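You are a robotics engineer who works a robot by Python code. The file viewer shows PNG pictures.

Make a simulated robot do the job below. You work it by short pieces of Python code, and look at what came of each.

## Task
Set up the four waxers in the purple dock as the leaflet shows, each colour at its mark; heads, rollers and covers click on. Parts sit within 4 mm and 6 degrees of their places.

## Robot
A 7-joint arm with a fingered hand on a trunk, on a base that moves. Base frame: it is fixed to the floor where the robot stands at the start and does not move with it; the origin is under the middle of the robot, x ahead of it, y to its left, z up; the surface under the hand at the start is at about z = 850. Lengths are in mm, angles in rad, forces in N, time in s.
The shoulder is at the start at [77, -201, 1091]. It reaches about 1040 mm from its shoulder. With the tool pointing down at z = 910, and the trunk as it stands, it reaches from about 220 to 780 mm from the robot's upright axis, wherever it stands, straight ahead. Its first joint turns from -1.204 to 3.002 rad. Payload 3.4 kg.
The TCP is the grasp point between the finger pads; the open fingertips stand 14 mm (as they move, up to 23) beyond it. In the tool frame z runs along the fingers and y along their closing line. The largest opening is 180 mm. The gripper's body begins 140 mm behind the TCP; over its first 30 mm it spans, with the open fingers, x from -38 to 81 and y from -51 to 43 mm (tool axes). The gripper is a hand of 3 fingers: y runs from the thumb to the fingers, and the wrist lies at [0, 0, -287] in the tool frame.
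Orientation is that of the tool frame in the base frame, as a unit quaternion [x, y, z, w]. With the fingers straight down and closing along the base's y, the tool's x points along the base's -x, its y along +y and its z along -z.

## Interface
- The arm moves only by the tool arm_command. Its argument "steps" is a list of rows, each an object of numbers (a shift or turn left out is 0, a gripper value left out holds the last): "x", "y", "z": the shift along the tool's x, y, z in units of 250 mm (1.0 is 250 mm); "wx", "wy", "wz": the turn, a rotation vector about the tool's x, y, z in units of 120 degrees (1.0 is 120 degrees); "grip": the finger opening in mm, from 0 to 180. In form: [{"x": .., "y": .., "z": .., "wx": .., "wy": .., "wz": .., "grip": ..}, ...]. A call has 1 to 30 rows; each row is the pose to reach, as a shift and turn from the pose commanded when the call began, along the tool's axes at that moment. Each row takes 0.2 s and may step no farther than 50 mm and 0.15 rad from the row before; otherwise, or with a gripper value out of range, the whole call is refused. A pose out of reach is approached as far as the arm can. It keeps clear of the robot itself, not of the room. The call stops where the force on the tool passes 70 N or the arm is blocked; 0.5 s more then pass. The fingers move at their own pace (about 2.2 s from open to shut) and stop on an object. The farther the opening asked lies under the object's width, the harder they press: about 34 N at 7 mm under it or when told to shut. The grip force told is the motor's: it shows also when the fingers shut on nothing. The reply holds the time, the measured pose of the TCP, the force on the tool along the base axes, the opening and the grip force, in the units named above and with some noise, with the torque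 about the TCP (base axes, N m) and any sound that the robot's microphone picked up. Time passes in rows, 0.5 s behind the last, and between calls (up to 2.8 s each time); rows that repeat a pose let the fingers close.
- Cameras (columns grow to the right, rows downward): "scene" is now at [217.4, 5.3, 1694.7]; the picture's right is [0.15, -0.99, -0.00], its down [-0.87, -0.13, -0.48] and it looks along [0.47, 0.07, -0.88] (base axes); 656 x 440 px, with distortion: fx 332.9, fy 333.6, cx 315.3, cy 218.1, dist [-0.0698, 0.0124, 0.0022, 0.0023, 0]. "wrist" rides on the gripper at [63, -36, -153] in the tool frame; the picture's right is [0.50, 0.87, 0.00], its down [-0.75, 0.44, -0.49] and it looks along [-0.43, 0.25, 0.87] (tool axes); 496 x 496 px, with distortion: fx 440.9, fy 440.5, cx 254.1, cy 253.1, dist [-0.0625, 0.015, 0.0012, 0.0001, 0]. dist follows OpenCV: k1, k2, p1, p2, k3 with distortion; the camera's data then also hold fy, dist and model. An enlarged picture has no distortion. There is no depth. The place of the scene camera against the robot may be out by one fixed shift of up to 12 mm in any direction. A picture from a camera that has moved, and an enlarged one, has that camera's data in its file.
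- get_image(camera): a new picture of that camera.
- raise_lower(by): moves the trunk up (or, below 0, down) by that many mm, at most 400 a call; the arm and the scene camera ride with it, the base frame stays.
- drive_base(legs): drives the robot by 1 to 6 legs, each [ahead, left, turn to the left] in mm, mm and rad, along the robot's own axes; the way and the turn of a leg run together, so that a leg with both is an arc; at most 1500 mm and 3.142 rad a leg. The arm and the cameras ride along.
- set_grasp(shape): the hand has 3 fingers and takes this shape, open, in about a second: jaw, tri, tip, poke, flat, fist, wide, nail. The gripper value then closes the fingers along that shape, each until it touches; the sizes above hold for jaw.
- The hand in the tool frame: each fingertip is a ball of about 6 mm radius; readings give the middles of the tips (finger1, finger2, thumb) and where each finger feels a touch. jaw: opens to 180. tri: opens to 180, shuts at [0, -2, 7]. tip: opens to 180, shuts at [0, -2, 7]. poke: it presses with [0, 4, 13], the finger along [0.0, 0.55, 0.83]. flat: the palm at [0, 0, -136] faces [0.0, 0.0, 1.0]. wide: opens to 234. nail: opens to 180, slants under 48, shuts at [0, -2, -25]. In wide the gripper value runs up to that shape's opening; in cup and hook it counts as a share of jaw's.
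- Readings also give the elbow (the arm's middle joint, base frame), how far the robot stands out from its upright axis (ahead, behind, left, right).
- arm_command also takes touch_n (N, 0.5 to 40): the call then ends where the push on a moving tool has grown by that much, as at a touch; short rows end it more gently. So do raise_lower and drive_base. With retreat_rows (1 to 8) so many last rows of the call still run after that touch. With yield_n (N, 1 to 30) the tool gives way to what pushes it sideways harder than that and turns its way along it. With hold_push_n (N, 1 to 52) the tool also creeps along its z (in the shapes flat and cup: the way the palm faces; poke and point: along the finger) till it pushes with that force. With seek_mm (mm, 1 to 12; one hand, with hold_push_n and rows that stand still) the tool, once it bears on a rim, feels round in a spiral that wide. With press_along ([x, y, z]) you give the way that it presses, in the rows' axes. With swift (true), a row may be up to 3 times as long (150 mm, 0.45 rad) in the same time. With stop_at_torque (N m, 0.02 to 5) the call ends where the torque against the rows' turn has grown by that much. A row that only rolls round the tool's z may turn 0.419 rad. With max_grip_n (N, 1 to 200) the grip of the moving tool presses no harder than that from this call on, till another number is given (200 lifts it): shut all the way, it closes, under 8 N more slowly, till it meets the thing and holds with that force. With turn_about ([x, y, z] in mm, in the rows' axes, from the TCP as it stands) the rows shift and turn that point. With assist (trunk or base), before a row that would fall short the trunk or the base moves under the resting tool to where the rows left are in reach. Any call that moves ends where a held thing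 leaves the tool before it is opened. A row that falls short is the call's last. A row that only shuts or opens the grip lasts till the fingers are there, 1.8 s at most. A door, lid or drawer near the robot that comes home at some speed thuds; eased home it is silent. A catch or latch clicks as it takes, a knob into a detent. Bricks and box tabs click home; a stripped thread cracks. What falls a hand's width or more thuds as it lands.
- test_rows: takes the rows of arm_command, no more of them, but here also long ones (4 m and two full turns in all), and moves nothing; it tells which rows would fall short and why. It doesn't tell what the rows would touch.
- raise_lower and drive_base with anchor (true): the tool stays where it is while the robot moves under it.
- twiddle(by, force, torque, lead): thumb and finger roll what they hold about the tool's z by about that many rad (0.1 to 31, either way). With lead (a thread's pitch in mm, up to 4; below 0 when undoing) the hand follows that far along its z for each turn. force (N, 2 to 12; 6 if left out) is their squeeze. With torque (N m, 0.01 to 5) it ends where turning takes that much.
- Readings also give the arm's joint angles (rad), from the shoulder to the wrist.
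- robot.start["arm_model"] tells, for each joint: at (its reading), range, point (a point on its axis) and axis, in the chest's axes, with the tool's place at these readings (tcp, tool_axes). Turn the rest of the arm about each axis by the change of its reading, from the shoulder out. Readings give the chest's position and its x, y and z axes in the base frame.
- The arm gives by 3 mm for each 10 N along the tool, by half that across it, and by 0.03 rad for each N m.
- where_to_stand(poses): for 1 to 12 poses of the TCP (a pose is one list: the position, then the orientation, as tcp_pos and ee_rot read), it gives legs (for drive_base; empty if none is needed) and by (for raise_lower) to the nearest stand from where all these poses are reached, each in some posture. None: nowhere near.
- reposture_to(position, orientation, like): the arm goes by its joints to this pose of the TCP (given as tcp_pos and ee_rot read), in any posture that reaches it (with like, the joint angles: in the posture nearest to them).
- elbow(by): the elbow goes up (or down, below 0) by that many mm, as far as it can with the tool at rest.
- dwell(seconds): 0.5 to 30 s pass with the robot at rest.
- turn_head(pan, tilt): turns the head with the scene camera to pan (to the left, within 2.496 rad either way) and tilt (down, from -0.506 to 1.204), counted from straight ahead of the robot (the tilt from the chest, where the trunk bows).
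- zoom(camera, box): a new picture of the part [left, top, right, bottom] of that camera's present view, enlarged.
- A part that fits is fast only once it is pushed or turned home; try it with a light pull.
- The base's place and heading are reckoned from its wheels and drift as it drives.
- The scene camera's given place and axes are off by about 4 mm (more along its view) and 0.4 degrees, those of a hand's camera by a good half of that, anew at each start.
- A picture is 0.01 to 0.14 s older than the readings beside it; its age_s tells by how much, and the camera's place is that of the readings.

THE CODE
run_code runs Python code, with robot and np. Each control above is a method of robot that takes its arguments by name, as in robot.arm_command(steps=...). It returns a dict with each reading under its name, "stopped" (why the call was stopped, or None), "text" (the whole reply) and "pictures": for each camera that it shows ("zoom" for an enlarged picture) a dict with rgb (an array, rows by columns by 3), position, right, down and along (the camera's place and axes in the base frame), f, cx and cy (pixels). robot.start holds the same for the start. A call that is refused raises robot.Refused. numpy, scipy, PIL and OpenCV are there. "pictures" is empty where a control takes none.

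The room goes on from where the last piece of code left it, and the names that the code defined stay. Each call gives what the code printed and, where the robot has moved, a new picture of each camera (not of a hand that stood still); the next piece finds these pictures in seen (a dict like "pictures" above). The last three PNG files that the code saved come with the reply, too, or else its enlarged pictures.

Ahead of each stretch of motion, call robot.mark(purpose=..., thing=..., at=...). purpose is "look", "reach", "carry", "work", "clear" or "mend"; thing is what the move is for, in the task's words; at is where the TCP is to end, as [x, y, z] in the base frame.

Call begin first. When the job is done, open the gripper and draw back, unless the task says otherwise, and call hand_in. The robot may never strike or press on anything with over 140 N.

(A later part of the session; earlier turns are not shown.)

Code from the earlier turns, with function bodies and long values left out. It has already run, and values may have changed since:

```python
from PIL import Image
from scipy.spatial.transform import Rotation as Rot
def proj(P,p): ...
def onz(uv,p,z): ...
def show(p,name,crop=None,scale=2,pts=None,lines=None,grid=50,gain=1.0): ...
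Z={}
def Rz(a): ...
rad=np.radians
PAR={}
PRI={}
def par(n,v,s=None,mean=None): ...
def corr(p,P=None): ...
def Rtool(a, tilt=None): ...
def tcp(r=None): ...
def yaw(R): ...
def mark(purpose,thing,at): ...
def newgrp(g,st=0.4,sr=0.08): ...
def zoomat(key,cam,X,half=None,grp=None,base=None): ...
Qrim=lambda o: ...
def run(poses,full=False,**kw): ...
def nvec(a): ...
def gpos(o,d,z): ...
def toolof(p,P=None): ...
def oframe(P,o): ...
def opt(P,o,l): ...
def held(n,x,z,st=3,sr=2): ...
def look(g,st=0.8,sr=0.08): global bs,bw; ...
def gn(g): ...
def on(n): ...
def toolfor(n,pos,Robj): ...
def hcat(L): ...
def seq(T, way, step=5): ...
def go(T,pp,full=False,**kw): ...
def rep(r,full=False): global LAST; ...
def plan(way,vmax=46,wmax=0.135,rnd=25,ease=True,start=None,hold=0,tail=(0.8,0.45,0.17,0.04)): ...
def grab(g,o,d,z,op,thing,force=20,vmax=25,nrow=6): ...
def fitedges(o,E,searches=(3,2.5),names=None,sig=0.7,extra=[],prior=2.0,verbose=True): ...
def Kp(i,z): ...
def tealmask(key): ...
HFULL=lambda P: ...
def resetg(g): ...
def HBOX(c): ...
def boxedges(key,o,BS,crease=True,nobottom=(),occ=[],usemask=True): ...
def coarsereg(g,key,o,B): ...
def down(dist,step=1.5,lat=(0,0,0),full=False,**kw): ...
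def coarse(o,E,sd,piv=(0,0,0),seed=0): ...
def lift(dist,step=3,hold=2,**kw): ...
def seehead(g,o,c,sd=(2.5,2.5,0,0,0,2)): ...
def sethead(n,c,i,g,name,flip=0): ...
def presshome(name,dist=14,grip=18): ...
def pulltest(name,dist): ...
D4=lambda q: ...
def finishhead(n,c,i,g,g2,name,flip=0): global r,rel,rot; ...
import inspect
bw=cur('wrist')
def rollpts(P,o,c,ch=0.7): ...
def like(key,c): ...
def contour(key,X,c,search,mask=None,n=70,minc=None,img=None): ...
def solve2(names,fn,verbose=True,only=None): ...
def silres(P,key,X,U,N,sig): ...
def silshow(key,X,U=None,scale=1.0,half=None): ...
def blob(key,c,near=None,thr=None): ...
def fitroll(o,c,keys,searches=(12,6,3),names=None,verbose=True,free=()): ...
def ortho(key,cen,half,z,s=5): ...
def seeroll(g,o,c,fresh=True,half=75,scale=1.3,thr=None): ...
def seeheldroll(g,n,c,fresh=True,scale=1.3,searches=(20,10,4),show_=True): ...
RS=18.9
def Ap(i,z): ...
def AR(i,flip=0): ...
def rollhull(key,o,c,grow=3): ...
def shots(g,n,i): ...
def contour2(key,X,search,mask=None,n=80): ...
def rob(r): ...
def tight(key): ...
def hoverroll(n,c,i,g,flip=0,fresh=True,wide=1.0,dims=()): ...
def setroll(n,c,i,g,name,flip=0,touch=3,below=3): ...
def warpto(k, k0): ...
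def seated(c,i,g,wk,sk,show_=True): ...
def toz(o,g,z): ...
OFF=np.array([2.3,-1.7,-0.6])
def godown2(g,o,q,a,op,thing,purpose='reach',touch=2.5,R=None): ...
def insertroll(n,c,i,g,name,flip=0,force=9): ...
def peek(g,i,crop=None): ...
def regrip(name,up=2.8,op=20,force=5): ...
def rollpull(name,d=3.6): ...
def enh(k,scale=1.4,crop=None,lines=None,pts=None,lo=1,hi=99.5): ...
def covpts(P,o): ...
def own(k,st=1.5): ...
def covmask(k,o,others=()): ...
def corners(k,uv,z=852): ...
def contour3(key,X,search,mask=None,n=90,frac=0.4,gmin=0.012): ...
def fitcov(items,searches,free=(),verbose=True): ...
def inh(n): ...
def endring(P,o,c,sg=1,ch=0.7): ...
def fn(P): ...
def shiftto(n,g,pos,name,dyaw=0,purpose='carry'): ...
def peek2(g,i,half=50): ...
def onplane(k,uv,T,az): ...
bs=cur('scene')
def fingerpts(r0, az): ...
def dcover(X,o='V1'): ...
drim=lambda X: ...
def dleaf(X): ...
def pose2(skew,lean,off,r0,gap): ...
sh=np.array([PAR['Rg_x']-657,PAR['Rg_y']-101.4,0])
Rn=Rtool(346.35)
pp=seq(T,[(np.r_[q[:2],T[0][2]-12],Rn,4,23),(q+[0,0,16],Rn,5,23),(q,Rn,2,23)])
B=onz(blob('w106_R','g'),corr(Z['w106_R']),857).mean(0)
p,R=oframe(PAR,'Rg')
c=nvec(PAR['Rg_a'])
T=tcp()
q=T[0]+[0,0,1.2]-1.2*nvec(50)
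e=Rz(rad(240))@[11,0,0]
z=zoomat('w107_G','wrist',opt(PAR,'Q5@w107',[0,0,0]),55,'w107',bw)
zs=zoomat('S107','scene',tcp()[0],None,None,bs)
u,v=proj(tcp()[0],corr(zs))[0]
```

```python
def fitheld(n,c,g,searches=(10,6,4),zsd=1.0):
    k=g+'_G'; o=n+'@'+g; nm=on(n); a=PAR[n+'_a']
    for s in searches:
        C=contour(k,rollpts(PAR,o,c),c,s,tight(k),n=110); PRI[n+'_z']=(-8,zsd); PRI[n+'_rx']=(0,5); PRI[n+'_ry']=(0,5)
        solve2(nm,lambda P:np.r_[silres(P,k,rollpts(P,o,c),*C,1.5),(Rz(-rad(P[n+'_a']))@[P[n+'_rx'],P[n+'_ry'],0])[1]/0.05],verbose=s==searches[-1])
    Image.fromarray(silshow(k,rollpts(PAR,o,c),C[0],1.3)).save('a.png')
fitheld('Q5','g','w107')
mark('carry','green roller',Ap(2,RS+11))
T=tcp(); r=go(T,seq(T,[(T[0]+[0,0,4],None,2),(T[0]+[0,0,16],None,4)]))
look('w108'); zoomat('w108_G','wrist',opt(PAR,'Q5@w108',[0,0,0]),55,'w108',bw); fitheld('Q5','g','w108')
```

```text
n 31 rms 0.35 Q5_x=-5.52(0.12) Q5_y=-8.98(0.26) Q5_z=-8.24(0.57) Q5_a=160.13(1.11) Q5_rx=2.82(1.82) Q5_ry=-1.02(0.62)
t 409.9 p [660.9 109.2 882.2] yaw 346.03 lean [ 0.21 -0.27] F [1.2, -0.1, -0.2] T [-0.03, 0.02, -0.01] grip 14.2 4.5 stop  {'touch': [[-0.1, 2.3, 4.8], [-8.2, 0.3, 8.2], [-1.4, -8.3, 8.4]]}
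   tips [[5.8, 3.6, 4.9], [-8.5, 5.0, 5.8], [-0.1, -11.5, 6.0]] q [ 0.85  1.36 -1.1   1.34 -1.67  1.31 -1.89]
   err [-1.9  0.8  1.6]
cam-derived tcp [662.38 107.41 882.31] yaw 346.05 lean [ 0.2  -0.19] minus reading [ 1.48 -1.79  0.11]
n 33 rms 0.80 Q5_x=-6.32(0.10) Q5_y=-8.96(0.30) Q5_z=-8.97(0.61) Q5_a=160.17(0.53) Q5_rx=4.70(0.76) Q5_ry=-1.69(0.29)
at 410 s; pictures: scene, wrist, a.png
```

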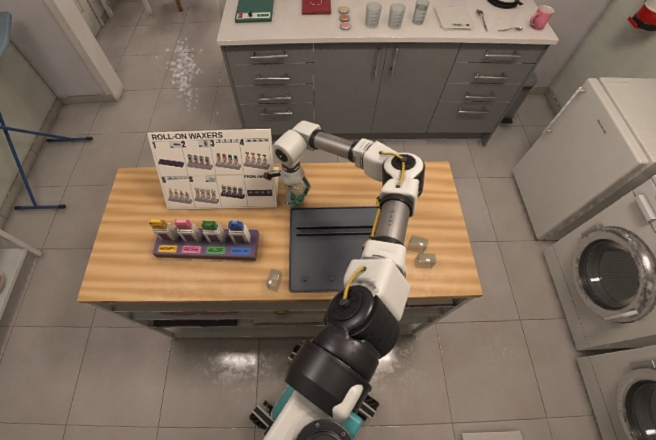

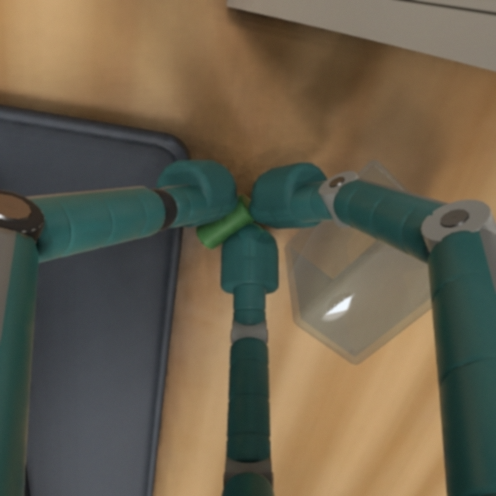

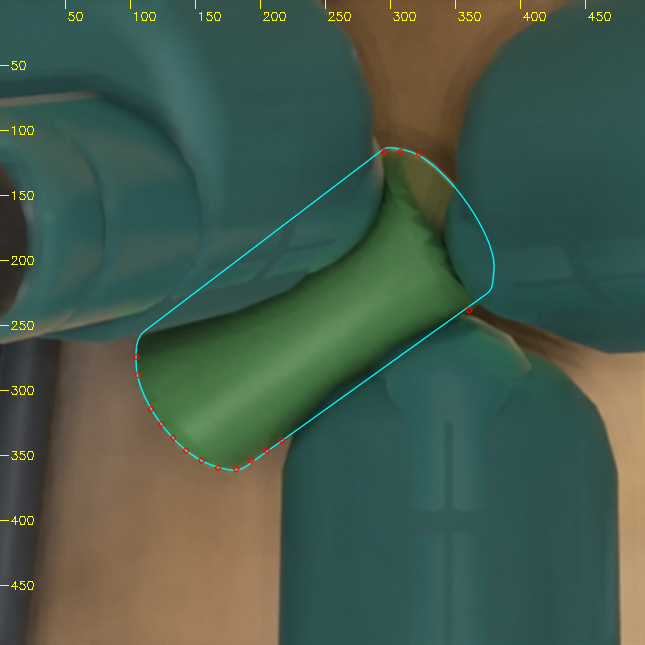

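```python
keep={k:PAR[k] for k in on('Q5')}; PAR['Q5_rx']=0; PAR['Q5_ry']=0
a,Ra=toolfor('Q5',Ap(2,RS+18),AR(2,0)); a=a-OFF; print(a,yaw(Ra)); PAR.update(keep)
p0,R0=tcp(); mark('carry','green roller',a-[0,0,18])
pp=plan([(p0+[-8,-3,65],None),((590,160,1035),362),((505,290,1062),378),(a+[3,-15,15],Ra),(a,Ra)],rnd=40,vmax=30)
print(len(pp)); r=run(pp)
if not r['stopped']:
    rel,rot=hoverroll('Q5','g',2,'w109',0,wide=1.3)
```

```text
[ 477.57  372.   1036.97] 22.45199899693956
18
t 414.0 p [ 478.7  372.1 1039.6] yaw 22.43 lean [-0.38  0.25] F [-0.3, -0.4, 0.2] T [-0.02, -0.02, 0.02] grip 14.7 5.0 stop  {'touch': [[0.0, 0.7, 5.8], [-7.3, 0.5, 8.1], [-0.9, -9.0, 8.2]]}
   tips [[4.8, 2.9, 4.3], [-8.4, 3.8, 5.7], [0.0, -13.1, 5.8]] q [ 1.25  0.81 -1.03  1.38 -1.86  1.8  -2.  ]
   err [1.13 0.1  2.63] [ 0.25  0.38 -0.02]
cam-derived tcp [ 477.28  370.45 1038.64] yaw 22.49 lean [-0.55  0.41] minus reading [-1.42 -1.65 -0.96]
n 116 rms 1.02 bad [(16, 'Sw109', 4.9)]
Q5_x=-6.99(0.10) Q5_y=-8.40(0.18) Q5_z=-9.56(0.38) Q5_a=159.18(0.64) Q5_rx=8.78(1.19) A2_x=477.01(0.13) A2_y=360.08(0.14) A2_z=138.45(0.10) A2_a=182.98(0.33)
score 0.83 g [3.81, -0.9, -0.33, -0.02, 0.02, -0.0] 
rel to seat: pos [-0.64  0.99 19.33] rot [-9.21  0.   -1.52]
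at 414 s; pictures: scene, wrist, a.png
```

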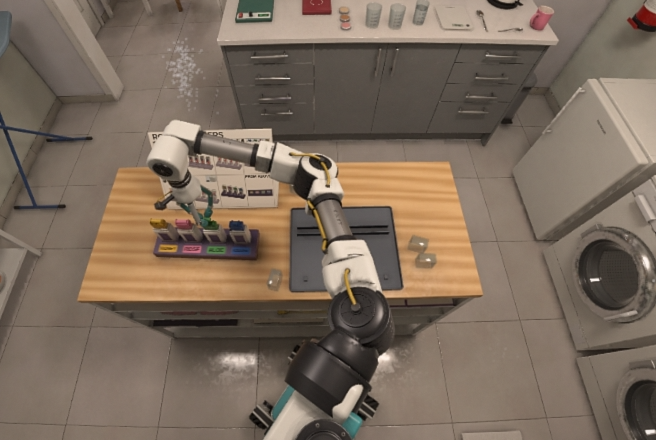

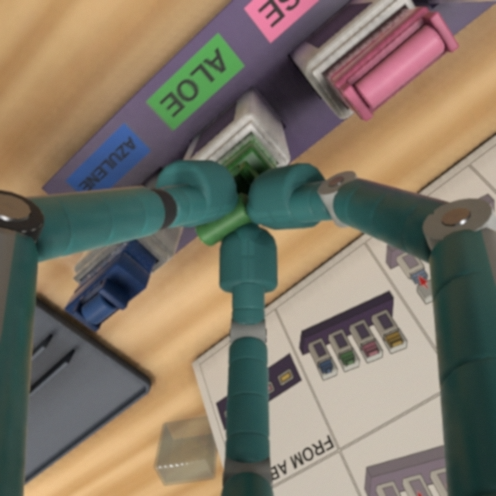

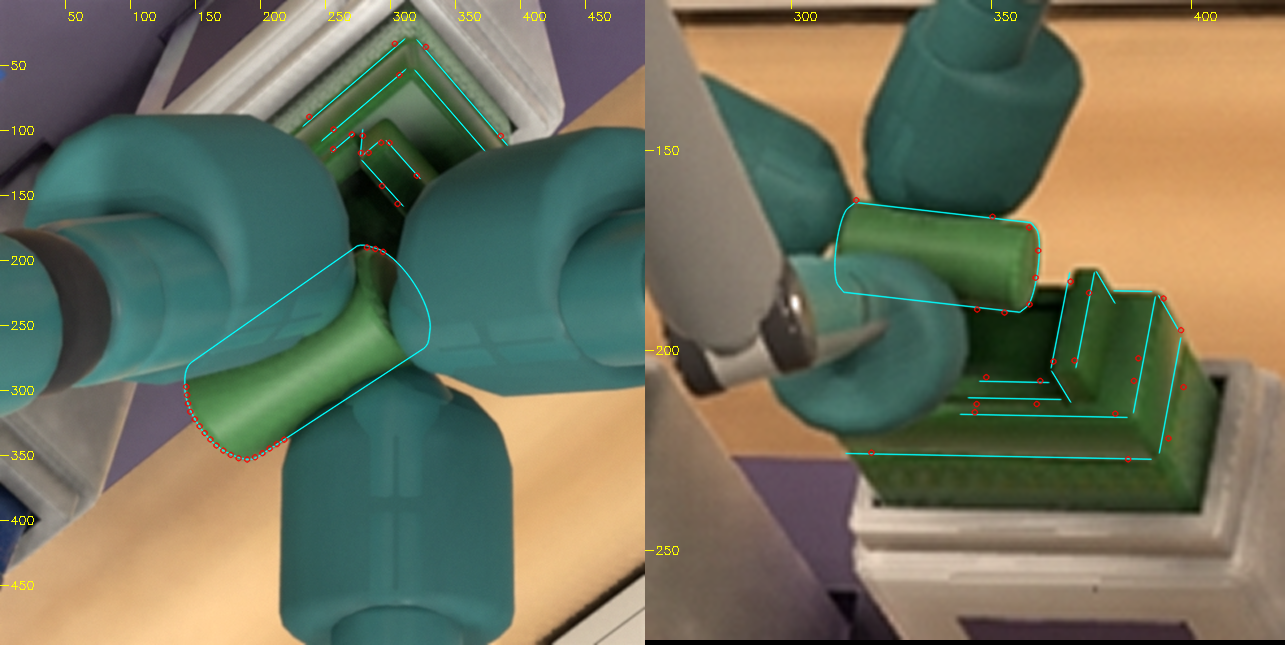

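```python
def shiftrot(n,g,pos,rv,name,purpose='carry'):
    T=toolof(Z[g]); p=oframe(PAR,n+'@'+g)[0]; Rn=Rot.from_rotvec(rv).as_matrix(); a=pos-Rn@(p-T[0]); mark(purpose,name,a)
    return go(T,[(T[0]+(a-T[0])*s,Rot.from_rotvec(np.array(rv)*s).as_matrix()@T[1]) for s in (0.35,0.75,0.95,1,1)])
r=shiftrot('Q5','w109',Ap(2,RS+12.3),AR(2)@rad(np.array([7.5,0,1.2])),'green roller')
rel,rot=hoverroll('Q5','g',2,'w110',0)
```

```text
t 415.2 p [ 478.8  371.9 1030. ] yaw 23.39 lean [ 0.44 -7.26] F [-0.1, -0.1, 0.3] T [-0.01, -0.01, 0.0] grip 14.1 4.2 stop  {'touch': [[-0.2, 1.0, 4.7], [-6.6, 1.0, 8.0], [-2.2, -7.7, 8.1]]}
   tips [[5.0, 3.0, 4.9], [-9.3, 4.8, 6.2], [-0.3, -12.5, 6.4]] q [ 1.34  0.73 -1.18  1.24 -1.84  1.85 -2.04]
   err [ 1.08 -2.39 -1.15]
cam-derived tcp [ 478.99  372.84 1030.68] yaw 23.45 lean [ 0.26 -7.26] minus reading [0.19 0.94 0.68]
n 118 rms 1.06 bad [(19, 'Sw110', 4.2)]
Q5_x=-6.77(0.12) Q5_y=-8.77(0.16) Q5_z=-10.06(0.33) Q5_a=159.28(0.66) Q5_rx=8.96(0.89) A2_x=477.13(0.12) A2_y=359.99(0.14) A2_z=138.43(0.10) A2_a=182.65(0.34)
score 0.81 g [1.45, -1.27, -0.48, 0.01, 0.05, 0.0] 
rel to seat: pos [-0.52  0.34 12.15] rot [-1.7   0.    0.09]
at 415 s; pictures: scene, wrist, a.png
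```

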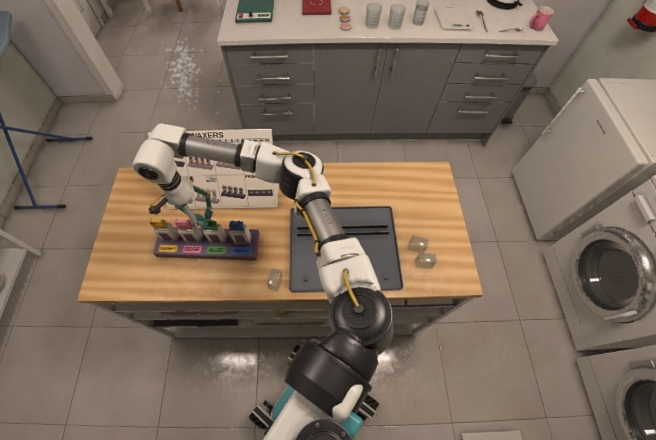

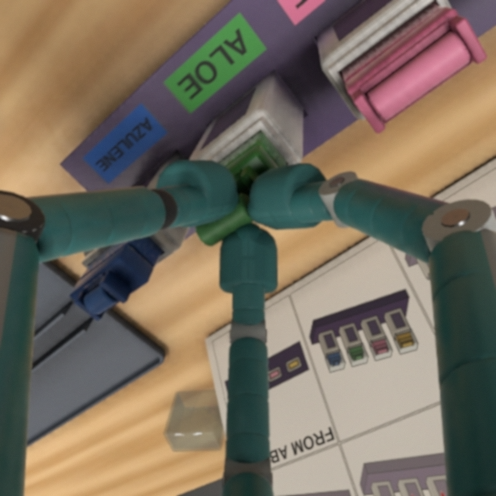

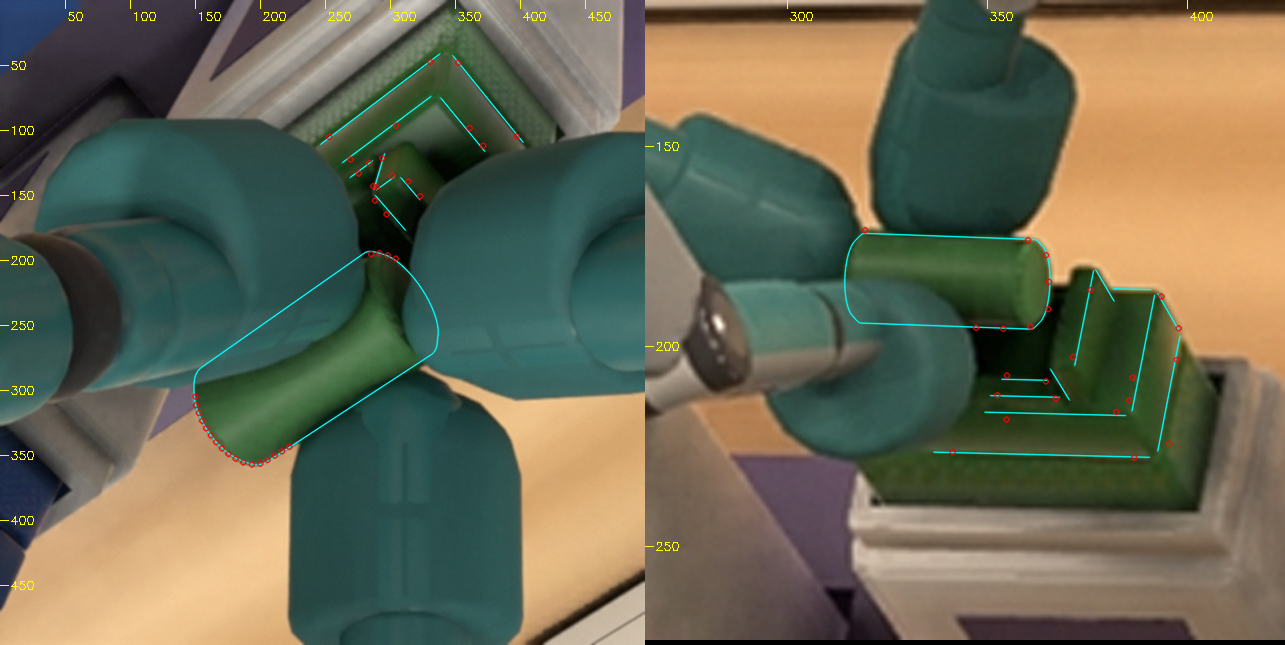

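```python
T=tcp(); mark('carry','green roller between the ears',T[0]-[0,0,7])
d=AR(2)@np.array([0.5,-0.35,0]); r=go(T,seq(T,[(T[0]+d-[0,0,1.2],None,1.2),(T[0]+d-[0,0,12],None,1.2)]),touch_n=3)
rel,rot=hoverroll('Q5','g',2,'w111',0)
z=Z['Sw111']; u,v=proj(Ap(2,22),corr(z))[0]; show(z,'b.png',scale=7,crop=(u-55,v-50,u+55,v+50),gain=1.8)
```

```text
t 417.4 p [ 477.   373.9 1024.3] yaw 23.39 lean [ 0.34 -7.2 ] F [-0.2, 0.6, 1.6] T [0.01, 0.01, 0.01] grip 14.2 5.4 stop stopped in row 9: the force on the tool changed by as much as was asked; the commanded pose now lies on the ro {'touch': [[2.9, 0.0, 8.0], [-6.8, 0.7, 8.2], [-0.8, -7.6, 8.2]]}
   tips [[5.2, 2.9, 3.8], [-8.7, 3.6, 6.2], [-0.3, -12.5, 6.4]] q [ 1.33  0.73 -1.18  1.24 -1.84  1.84 -2.04]
   err [-1.28  1.67  6.3 ]
cam-derived tcp [ 477.35  373.86 1024.24] yaw 23.45 lean [ 0.29 -7.02] minus reading [ 0.35 -0.04 -0.06]
n 110 rms 0.86 bad []
Q5_x=-7.03(0.16) Q5_y=-9.04(0.18) Q5_z=-10.32(0.36) Q5_a=158.91(0.69) Q5_rx=7.62(1.12) A2_x=477.12(0.13) A2_y=359.11(0.15) A2_z=138.44(0.10) A2_a=182.44(0.37)
score 0.81 g [2.67, -2.3, 0.19, -0.0, -0.01, 0.0] 
rel to seat: pos [-0.16 -0.16  6.17] rot [-0.67  0.   -0.02]
at 417 s; pictures: scene, wrist, a.png, b.png
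```

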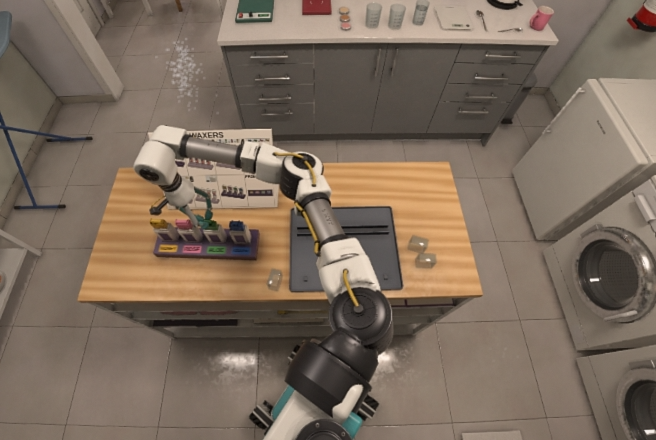

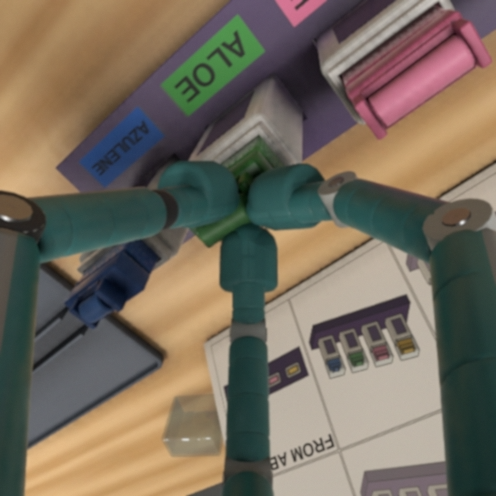

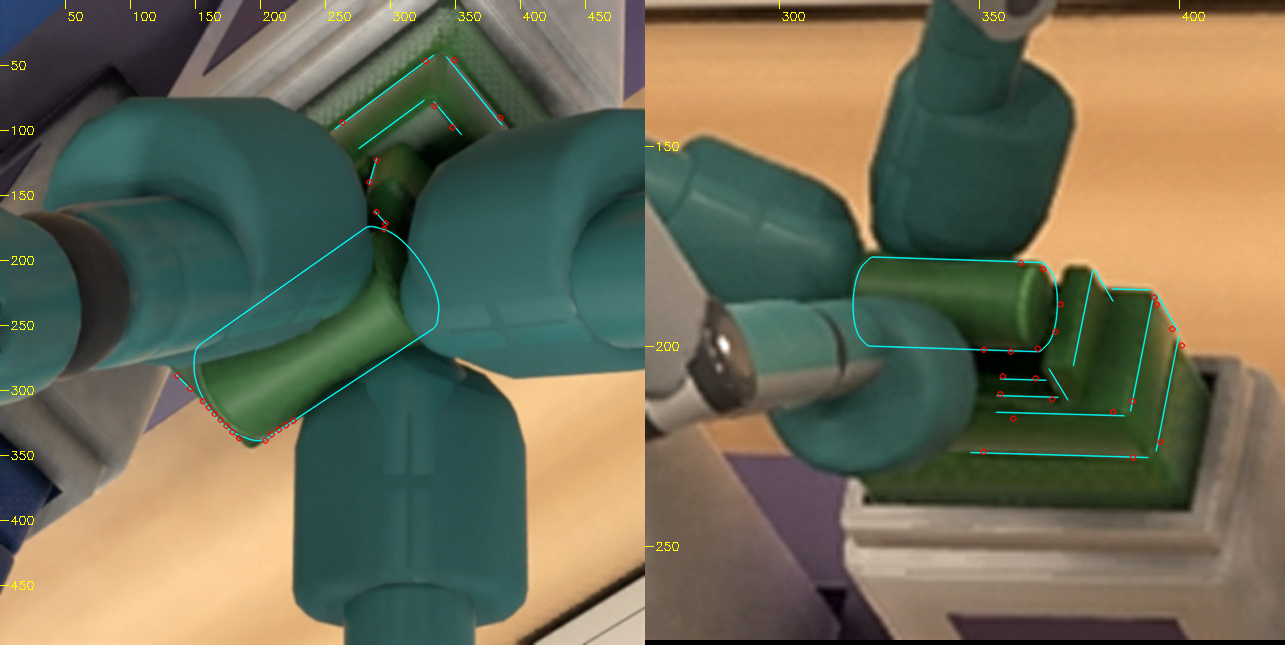

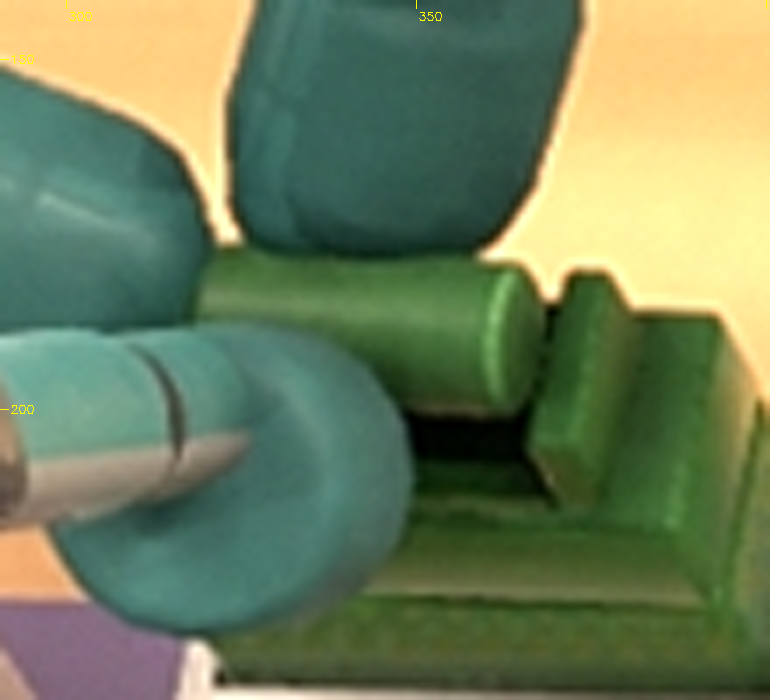

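```python
T=toolof(Z['w111']); a=PAR['A2_a']; q=Ap(2,0)+11.3*nvec(a-90); q[2]=1024.5; Rn=Rtool(a-150); mark('work','click the green roller',q-[0,0,4])
rv=Rot.from_matrix(Rn@T[1].T).as_rotvec()
pp=[(T[0],T[1],16),(T[0]-[0,0,0.8],T[1],16),(T[0]-[0,0,0.8],T[1],23),(T[0]-[0,0,0.8],T[1],23)]+[(T[0]+(q-T[0])*s,Rot.from_rotvec(rv*s).as_matrix()@T[1],23) for s in (0.3,0.65,0.9,1,1)]
r=go(T,pp); peek2('w112',2,55)
```

```text
t 419.8 p [ 473.7  371.  1024.6] yaw 32.51 lean [-0.11 -0.2 ] F [0.2, -0.1, -0.3] T [0.0, 0.0, 0.02] grip 22.2 0.1 stop  
   tips [[14.9, 9.0, 7.6], [-14.5, 8.9, 6.8], [-0.1, -17.3, 7.6]] q [ 1.29  0.81 -1.15  1.38 -1.81  1.74 -2.16]
   err [ 0.11 -1.74  0.25]
cam-derived tcp [ 474.47  372.73 1024.67] yaw 32.48 lean [-0.3  -0.18] minus reading [0.77 1.73 0.07]
at 420 s; pictures: scene, wrist, a.png
```

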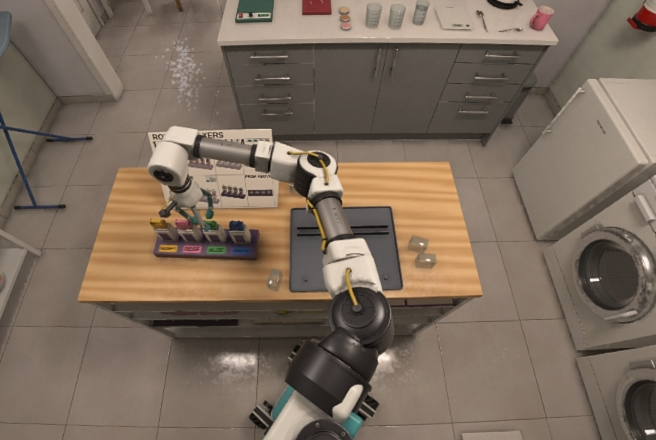

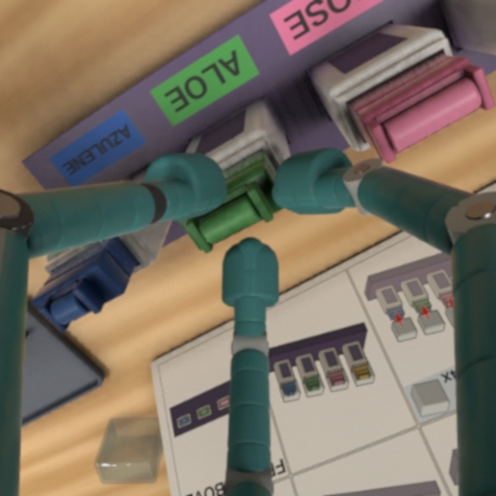

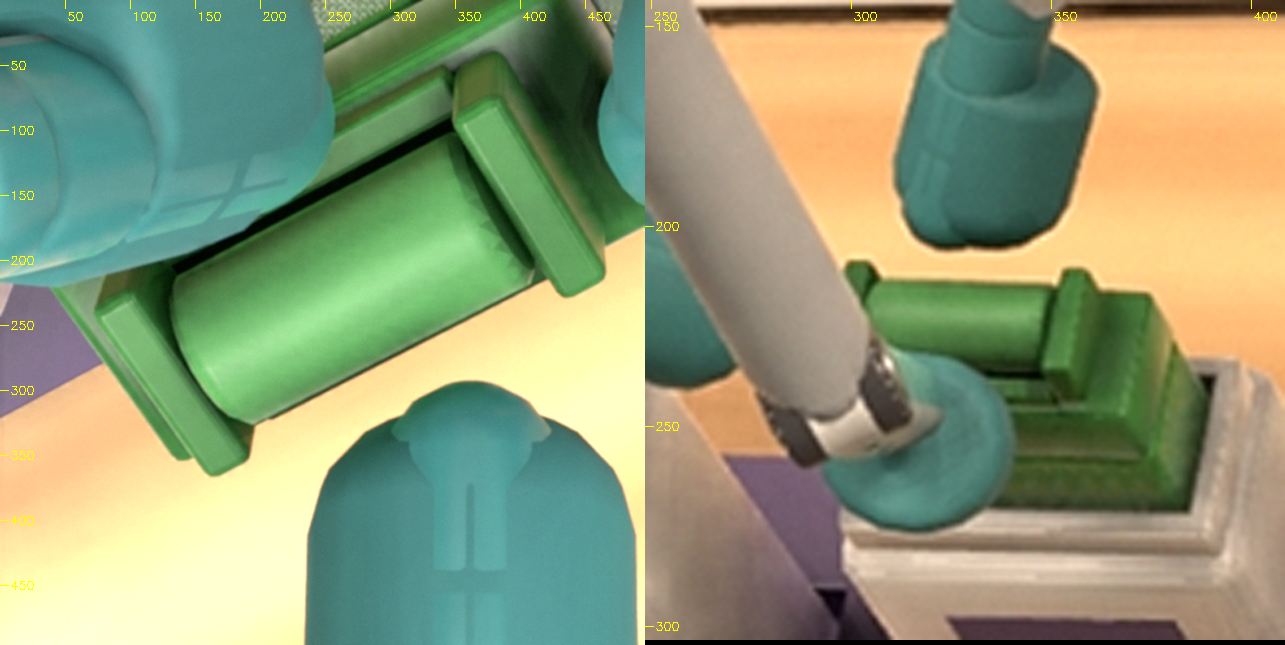

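```python
def headrel(g,i,c):
    k=g+'_G'; A='A%d'%i; x0={n:PAR[n] for n in on(A)}; pr={n:PRI.get(n) for n in on(A)}; resetg(g)
    mk=lambda:{k:boxedges(k,A,HBOX(c)[:3],usemask='all')}
    s=coarse(A,mk(),[2,2,0,0,0,0.3],(0,0,18)); fitedges(A,mk(),searches=(5,3),names=[A+'_x',A+'_y'],sig=1.0,verbose=False)
    v=AR(i).T@(toolof(Z[g])[0]-Ap(i,0)); print('score',s,'tcp in head frame',v); PAR.update(x0); return v
v=headrel('w112',2,'g')
T=tcp(); d=AR(2)@np.array([0.5-v[0],-11.3-v[1],0]); print(d)
if np.linalg.norm(d)<3:
    r=go(T,[(T[0]+d,T[1],10.5)]*4,max_grip_n=5)
    r=down(9,step=1.2,touch_n=8)
    peek2('w113',2,55)
```

```text
score 0.72 tcp in head frame [  0.77 -10.82  34.19]
[0.25 0.5  0.  ]
t 421.0 p [ 473.7  371.1 1024.4] yaw 32.51 lean [-0.27 -0.25] F [0.2, 1.7, -0.8] T [-0.01, -0.05, -0.01] grip 10.7 0.1 stop  {'mean force': [0.17, -0.1, -0.12]}
   tips [[9.2, 6.0, 7.8], [-9.9, 6.6, 8.0], [0.4, -11.6, 6.8]] q [ 1.29  0.81 -1.15  1.37 -1.81  1.74 -2.16]
   err [-0.25 -0.4  -0.2 ]
t 423.5 p [ 475.6  372.8 1020.3] yaw 32.51 lean [-0.27 -0.25] F [-0.1, -0.8, 3.1] T [-0.02, 0.0, 0.0] grip 9.9 0.0 stop stopped in row 8: the force on the tool changed by as much as was asked; the commanded pose now lies on the ro {'touch': [None, [-9.6, 3.0, 12.2], [-3.4, -6.8, 9.0]], 'heard': 'snap'}
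   tips [[9.2, 6.0, 7.8], [-9.6, 6.0, 7.8], [-0.3, -11.6, 8.4]] q [ 1.29  0.81 -1.15  1.37 -1.81  1.74 -2.16]
   err [1.9 1.7 4.9]
cam-derived tcp [ 474.01  371.45 1020.63] yaw 32.50 lean [-0.25 -0.36] minus reading [-1.59 -1.35  0.33]
at 423 s; pictures: scene, wrist, a.png
```

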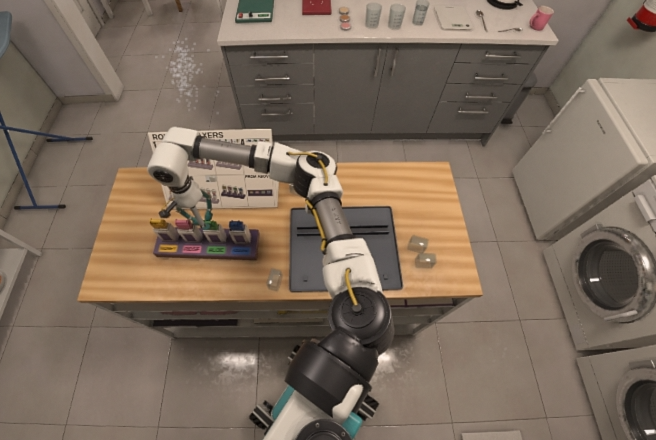

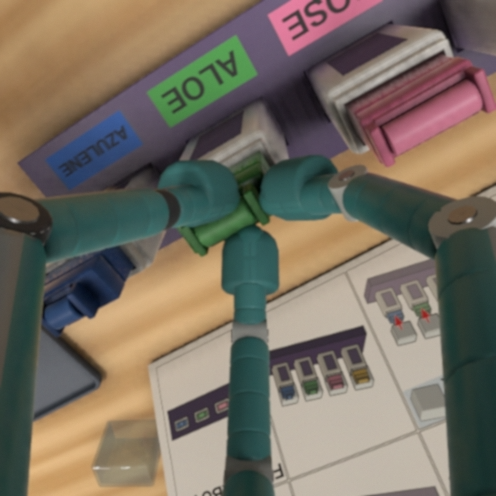

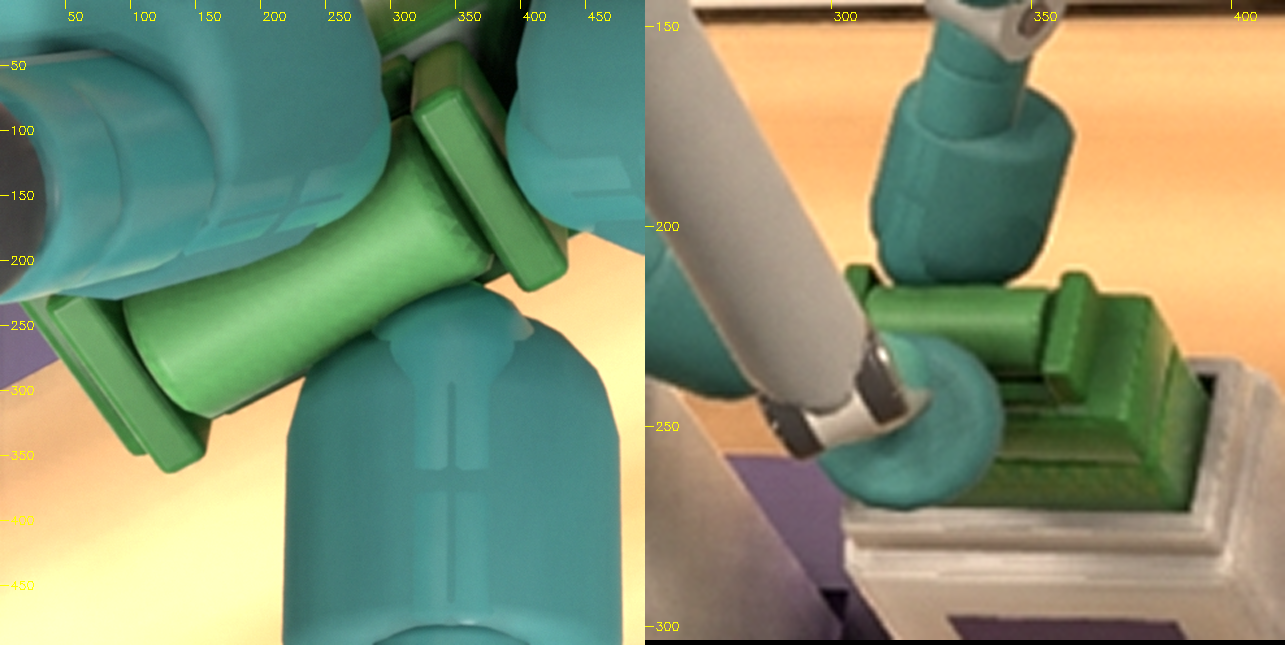

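```python
mark('work','light pull on the green roller',tcp()[0]+[0,0,3])
r=rep(robot.arm_command(steps=[{'grip':18},{'z':-1.5/250,'grip':18}]+[{'z':-1.5/250,'grip':6}]*4,max_grip_n=5))
if not r.get('heard'): r=rollpull('green roller',2.4)
peek2('w114',2,55)
```

```text
t 425.7 p [ 474.8  372.2 1021.4] yaw 32.51 lean [-0.27 -0.25] F [0.7, 1.2, 0.1] T [0.0, -0.02, 0.03] grip 11.0 3.8 stop  {'mean force': [0.98, 0.34, 1.02], 'touch': [[3.6, 1.8, 9.6], [-6.8, 3.2, 8.6], [-2.2, -7.7, 8.9]]}
   tips [[7.3, 4.4, 7.0], [-8.7, 5.2, 6.5], [0.1, -9.9, 6.1]] q [ 1.29  0.81 -1.15  1.37 -1.81  1.74 -2.16]
t 427.6 p [ 474.1  373.5 1024.5] yaw 32.51 lean [-0.21 -0.15] F [0.9, 0.8, 3.2] T [-0.01, -0.06, 0.01] grip 8.8 4.8 stop  {'mean force': [0.22, 0.66, 2.02], 'touch': [[2.4, 0.2, 9.9], [-7.3, 1.3, 12.0], [-1.9, -6.7, 10.7]]}
   tips [[4.0, 2.2, 5.5], [-7.2, 4.5, 6.2], [0.3, -7.8, 5.9]] q [ 1.29  0.81 -1.15  1.37 -1.81  1.74 -2.16]
cam-derived tcp [ 471.71  372.01 1025.01] yaw 32.51 lean [-0.36 -0.19] minus reading [-2.39 -1.49  0.51]
at 428 s; pictures: scene, wrist, a.png
```

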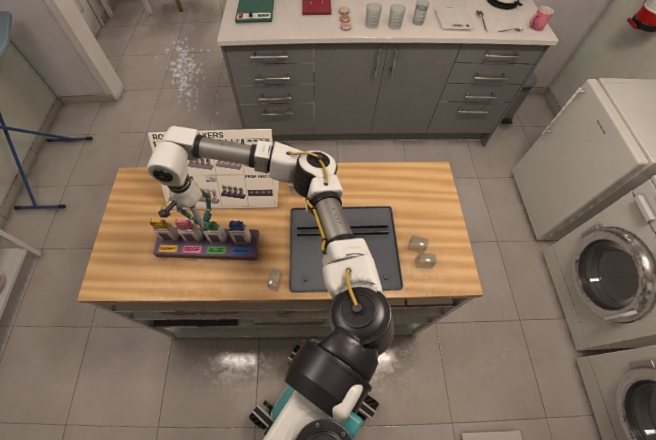

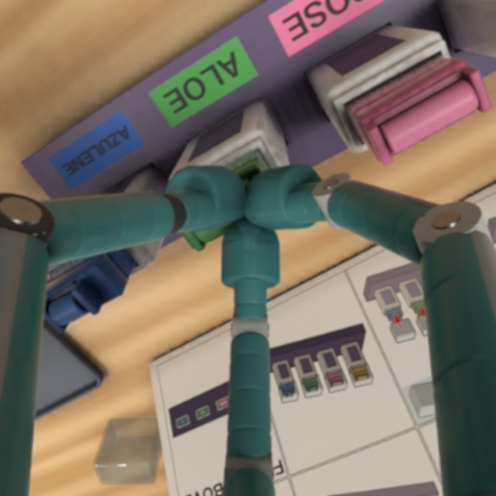

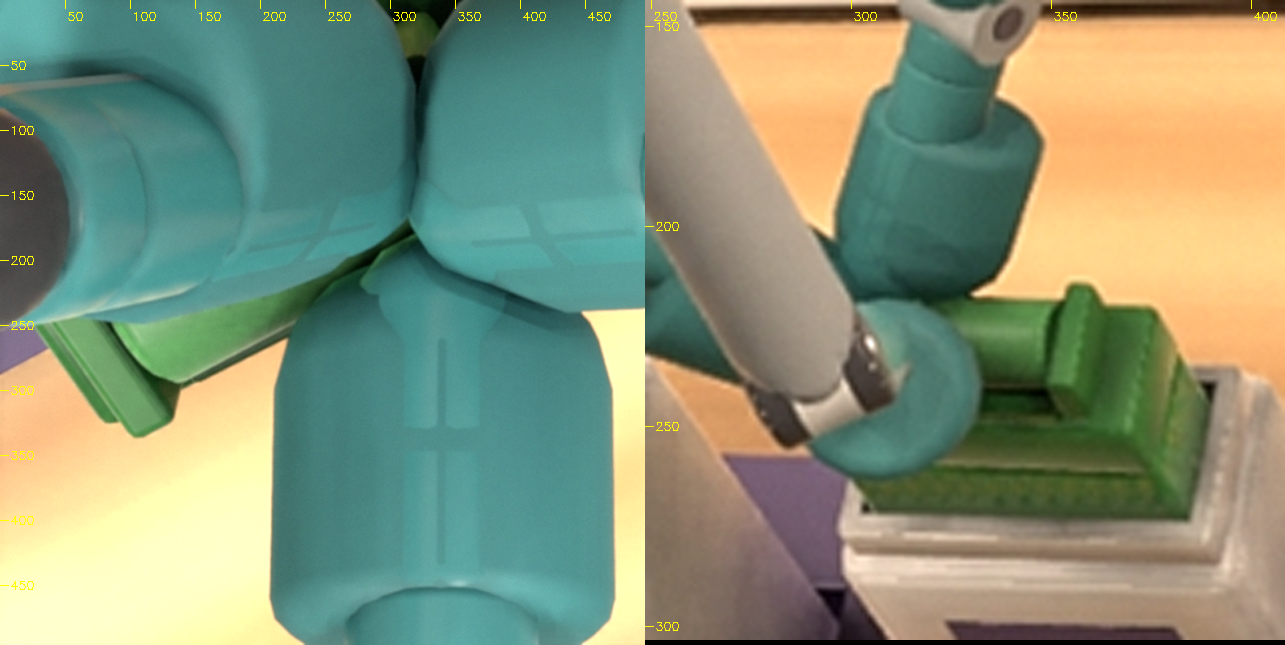

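```python
PAR.update(V1_x=711.3,V1_y=104.5,V1_a=335.8)
p0,R0=tcp(); mark('clear','the green roller',p0+[0,0,30])
r=rep(robot.arm_command(steps=[{'z':-2/250,'grip':18},{'z':-7/250,'grip':26}]))
p0,R0=tcp(); q=gpos('V1',9,903); mark('reach','first clear cover',q)
pp=plan([(p0+[0,0,25],None,30),((560,230,1062),370,50),((680,100,1030),340,64),((q[0],q[1],985),335.8,64),((q[0],q[1],945),335.8,64)],rnd=40)
print(len(pp)); r=run(pp)
def seecov(g,o,others=(),half=130,searches=(16,8,4)):
    look(g); k=g+'_V'; zoomat(k,'wrist',opt(PAR,o,[0,0,35]),half,g,bw); C=fitcov([(o,k,others)],searches)
    Image.fromarray(silshow(k,covpts(PAR,o),C[o,k][0],1.3)).save('a.png')
seecov('w115','V1')
L=[]; newgrp('S115',1.5,0.1)
for k,X in [('S115_K01',(Kp(0,120)+Kp(1,120))/2),('S115_K23',(Kp(2,120)+Kp(3,120))/2)]:
    L.append(show(zoomat(k,'scene',X,None,'S115',bs),None,crop=(0,130,656,440),scale=2,gain=1.2))
Image.fromarray(np.vstack(L)).save('b.png')
```

```text
t 428.4 p [ 473.9  372.7 1029.4] yaw 32.51 lean [-0.21 -0.15] F [-0.6, 0.2, 0.7] T [0.0, 0.02, 0.01] grip 24.4 0.0 stop  
   tips [[16.2, 9.2, 6.6], [-15.9, 10.4, 7.2], [0.2, -18.9, 7.5]] q [ 1.3   0.81 -1.15  1.37 -1.81  1.75 -2.16]
14
t 431.8 p [720.5  99.7 947.5] yaw 335.76 lean [ 0.22 -0.13] F [-0.2, 0.4, 0.7] T [0.01, 0.02, -0.02] grip 63.4 0.1 stop  
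   tips [[32.8, 19.2, 8.1], [-32.5, 19.2, 7.1], [0.5, -38.8, 7.6]] q [ 1.    1.35 -1.09  1.17 -1.66  1.45 -1.87]
   err [ 0.99 -1.11  2.5 ] [-0.13 -0.22 -0.04]
cam-derived tcp [719.68 100.67 946.87] yaw 335.66 lean [0.03 0.11] minus reading [-0.82  0.97 -0.63]
n 90 rms 0.99 V1_x=710.34(0.05) V1_y=105.42(0.06) V1_a=336.54(0.10)
at 432 s; pictures: scene, wrist, a.png, b.png
```

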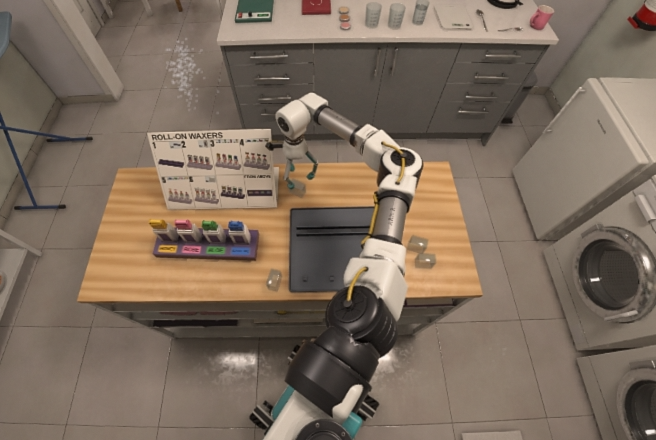

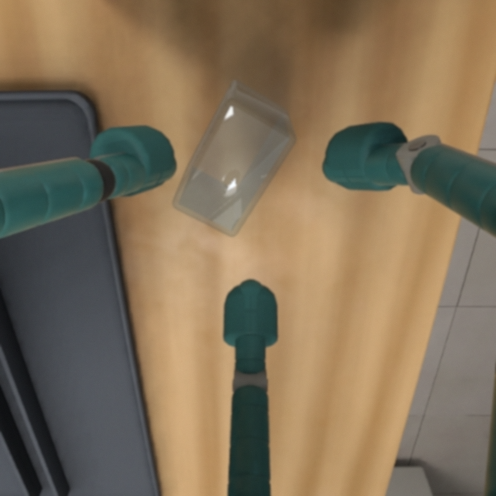

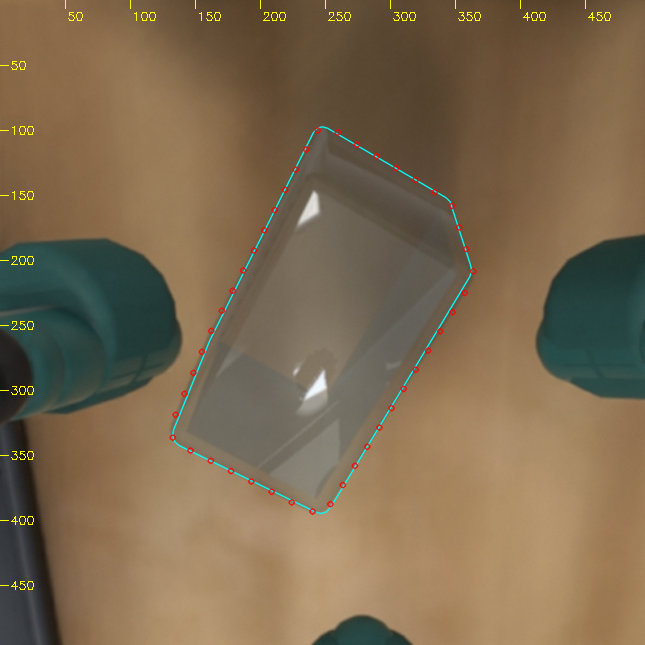

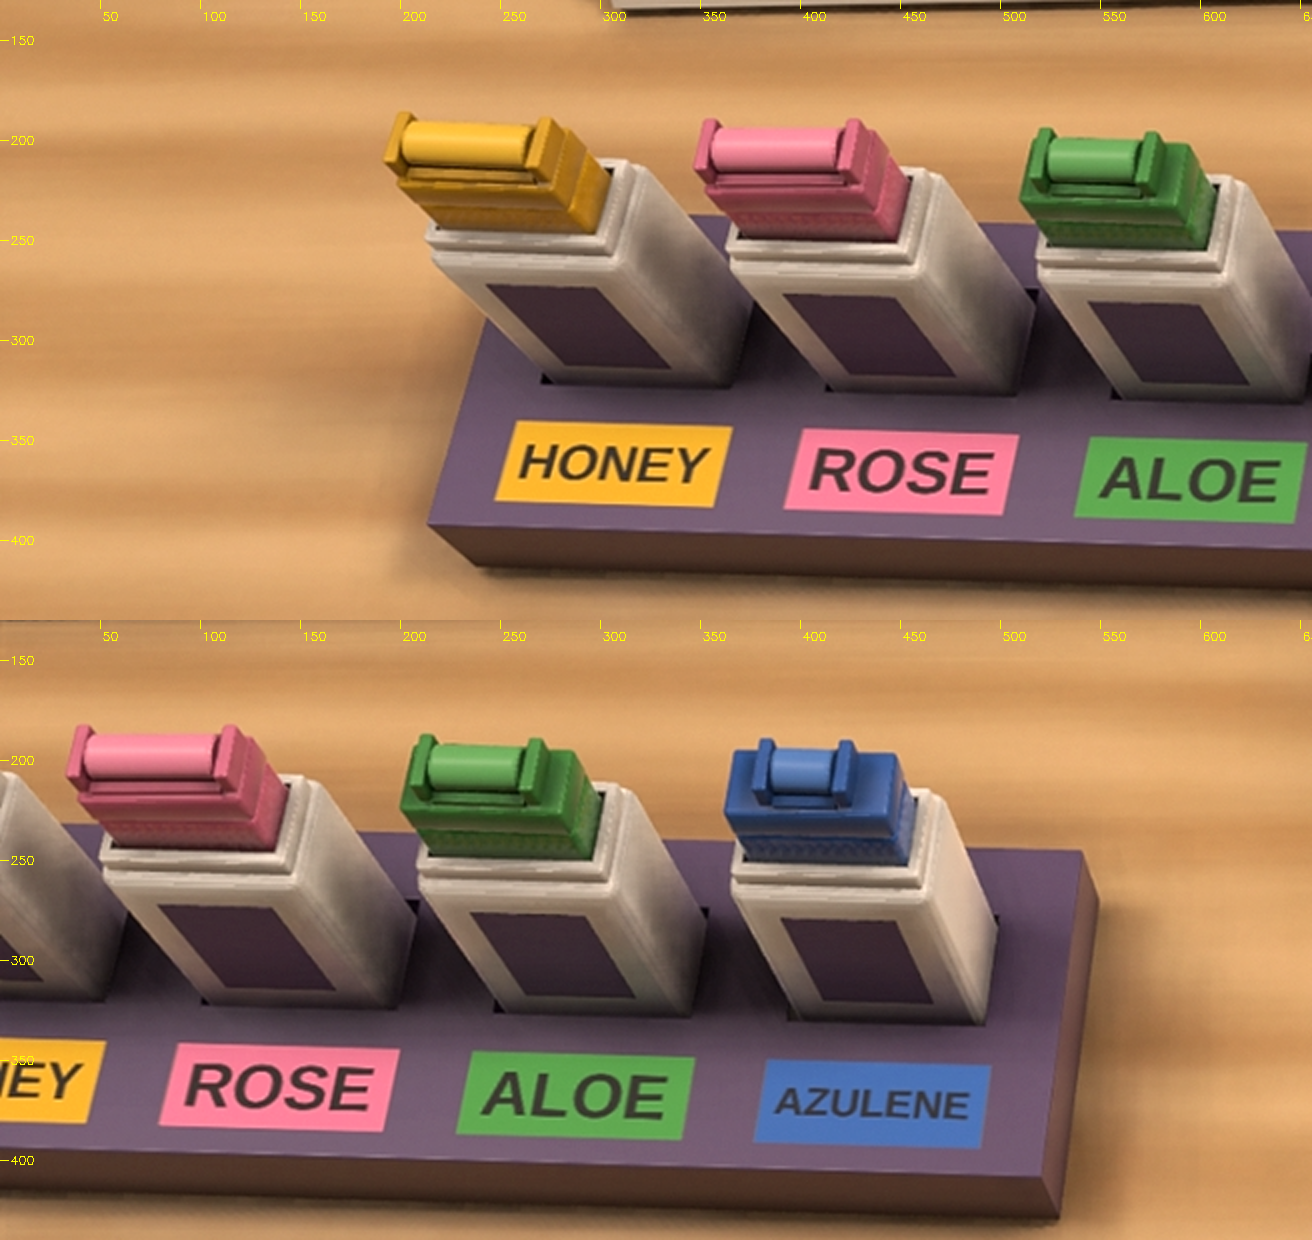

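```python
print({k:round(PAR[k],2) for i in range(4) for k in on('K%d'%i)})
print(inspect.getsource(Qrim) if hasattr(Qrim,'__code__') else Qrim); print([ (k,round(v,2)) for k,v in PAR.items() if k[0]=='h' and len(k)<5])
print(HFULL(PAR))
r=grab('w115','V1',8.5,903,64,'first clear cover',force=8,vmax=20,nrow=7)
held('U1',-8.5,-51,3,2)
def fitheldcov(n,g,keys,searches=(12,6,4),verbose=True):
    o=n+'@'+g
    for s in searches:
        C={k:contour3(k,covpts(PAR,o),s*(1 if k[0]=='w' else 0.6),tealmask(k) if k[0]=='w' else tight(k),n=120) for k in keys}
        solve2(on(n)+sum([gn(Z[k]['grp'])[:3] for k in keys if k[0]=='S'],[]),lambda P:np.concatenate([silres(P,k,covpts(P,o),*C[k],1.2 if k[0]=='w' else 0.7) for k in keys]),verbose and s==searches[-1])
    Image.fromarray(hcat([silshow(k,covpts(PAR,o),C[k][0],1.3 if k[0]=='w' else 3.5,None if k[0]=='w' else 90) for k in keys])).save('a.png')
def seeheldcov(g,n,scene=False):
    look(g); o=n+'@'+g; zoomat(g+'_G','wrist',opt(PAR,o,[0,0,38]),120,g,bw); ks=[g+'_G']
    if scene: newgrp('S'+g,2,0.01); zoomat('S'+g,'scene',opt(PAR,o,[0,0,30]),None,'S'+g,bs); ks.append('S'+g)
    fitheldcov(n,g,ks)
seeheldcov('w116','U1')
```

```text
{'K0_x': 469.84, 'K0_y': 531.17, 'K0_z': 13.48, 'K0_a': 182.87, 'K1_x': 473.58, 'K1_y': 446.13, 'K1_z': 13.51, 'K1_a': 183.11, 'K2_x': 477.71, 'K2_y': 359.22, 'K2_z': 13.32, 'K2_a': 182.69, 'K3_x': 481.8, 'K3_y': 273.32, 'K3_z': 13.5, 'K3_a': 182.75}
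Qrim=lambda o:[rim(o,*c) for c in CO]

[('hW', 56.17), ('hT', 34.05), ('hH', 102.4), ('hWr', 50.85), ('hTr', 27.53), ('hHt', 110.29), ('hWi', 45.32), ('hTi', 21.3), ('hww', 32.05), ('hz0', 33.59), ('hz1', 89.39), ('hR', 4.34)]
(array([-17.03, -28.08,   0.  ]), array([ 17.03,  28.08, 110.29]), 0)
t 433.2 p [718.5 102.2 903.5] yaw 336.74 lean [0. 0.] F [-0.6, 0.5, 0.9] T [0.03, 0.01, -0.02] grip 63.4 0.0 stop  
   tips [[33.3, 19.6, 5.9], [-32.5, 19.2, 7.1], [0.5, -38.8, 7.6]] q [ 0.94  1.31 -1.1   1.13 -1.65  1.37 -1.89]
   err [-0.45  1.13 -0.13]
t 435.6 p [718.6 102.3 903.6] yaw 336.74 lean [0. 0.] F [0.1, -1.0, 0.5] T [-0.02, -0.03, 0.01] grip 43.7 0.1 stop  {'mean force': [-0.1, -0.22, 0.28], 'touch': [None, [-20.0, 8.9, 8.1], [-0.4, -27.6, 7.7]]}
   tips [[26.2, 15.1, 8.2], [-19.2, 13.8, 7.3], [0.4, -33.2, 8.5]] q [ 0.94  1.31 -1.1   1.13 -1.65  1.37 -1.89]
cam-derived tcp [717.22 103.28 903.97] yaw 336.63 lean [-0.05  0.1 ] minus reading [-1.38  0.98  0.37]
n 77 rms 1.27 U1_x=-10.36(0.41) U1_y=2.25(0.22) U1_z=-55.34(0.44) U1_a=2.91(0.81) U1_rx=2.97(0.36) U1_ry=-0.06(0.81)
at 436 s; pictures: scene, wrist, a.png
```

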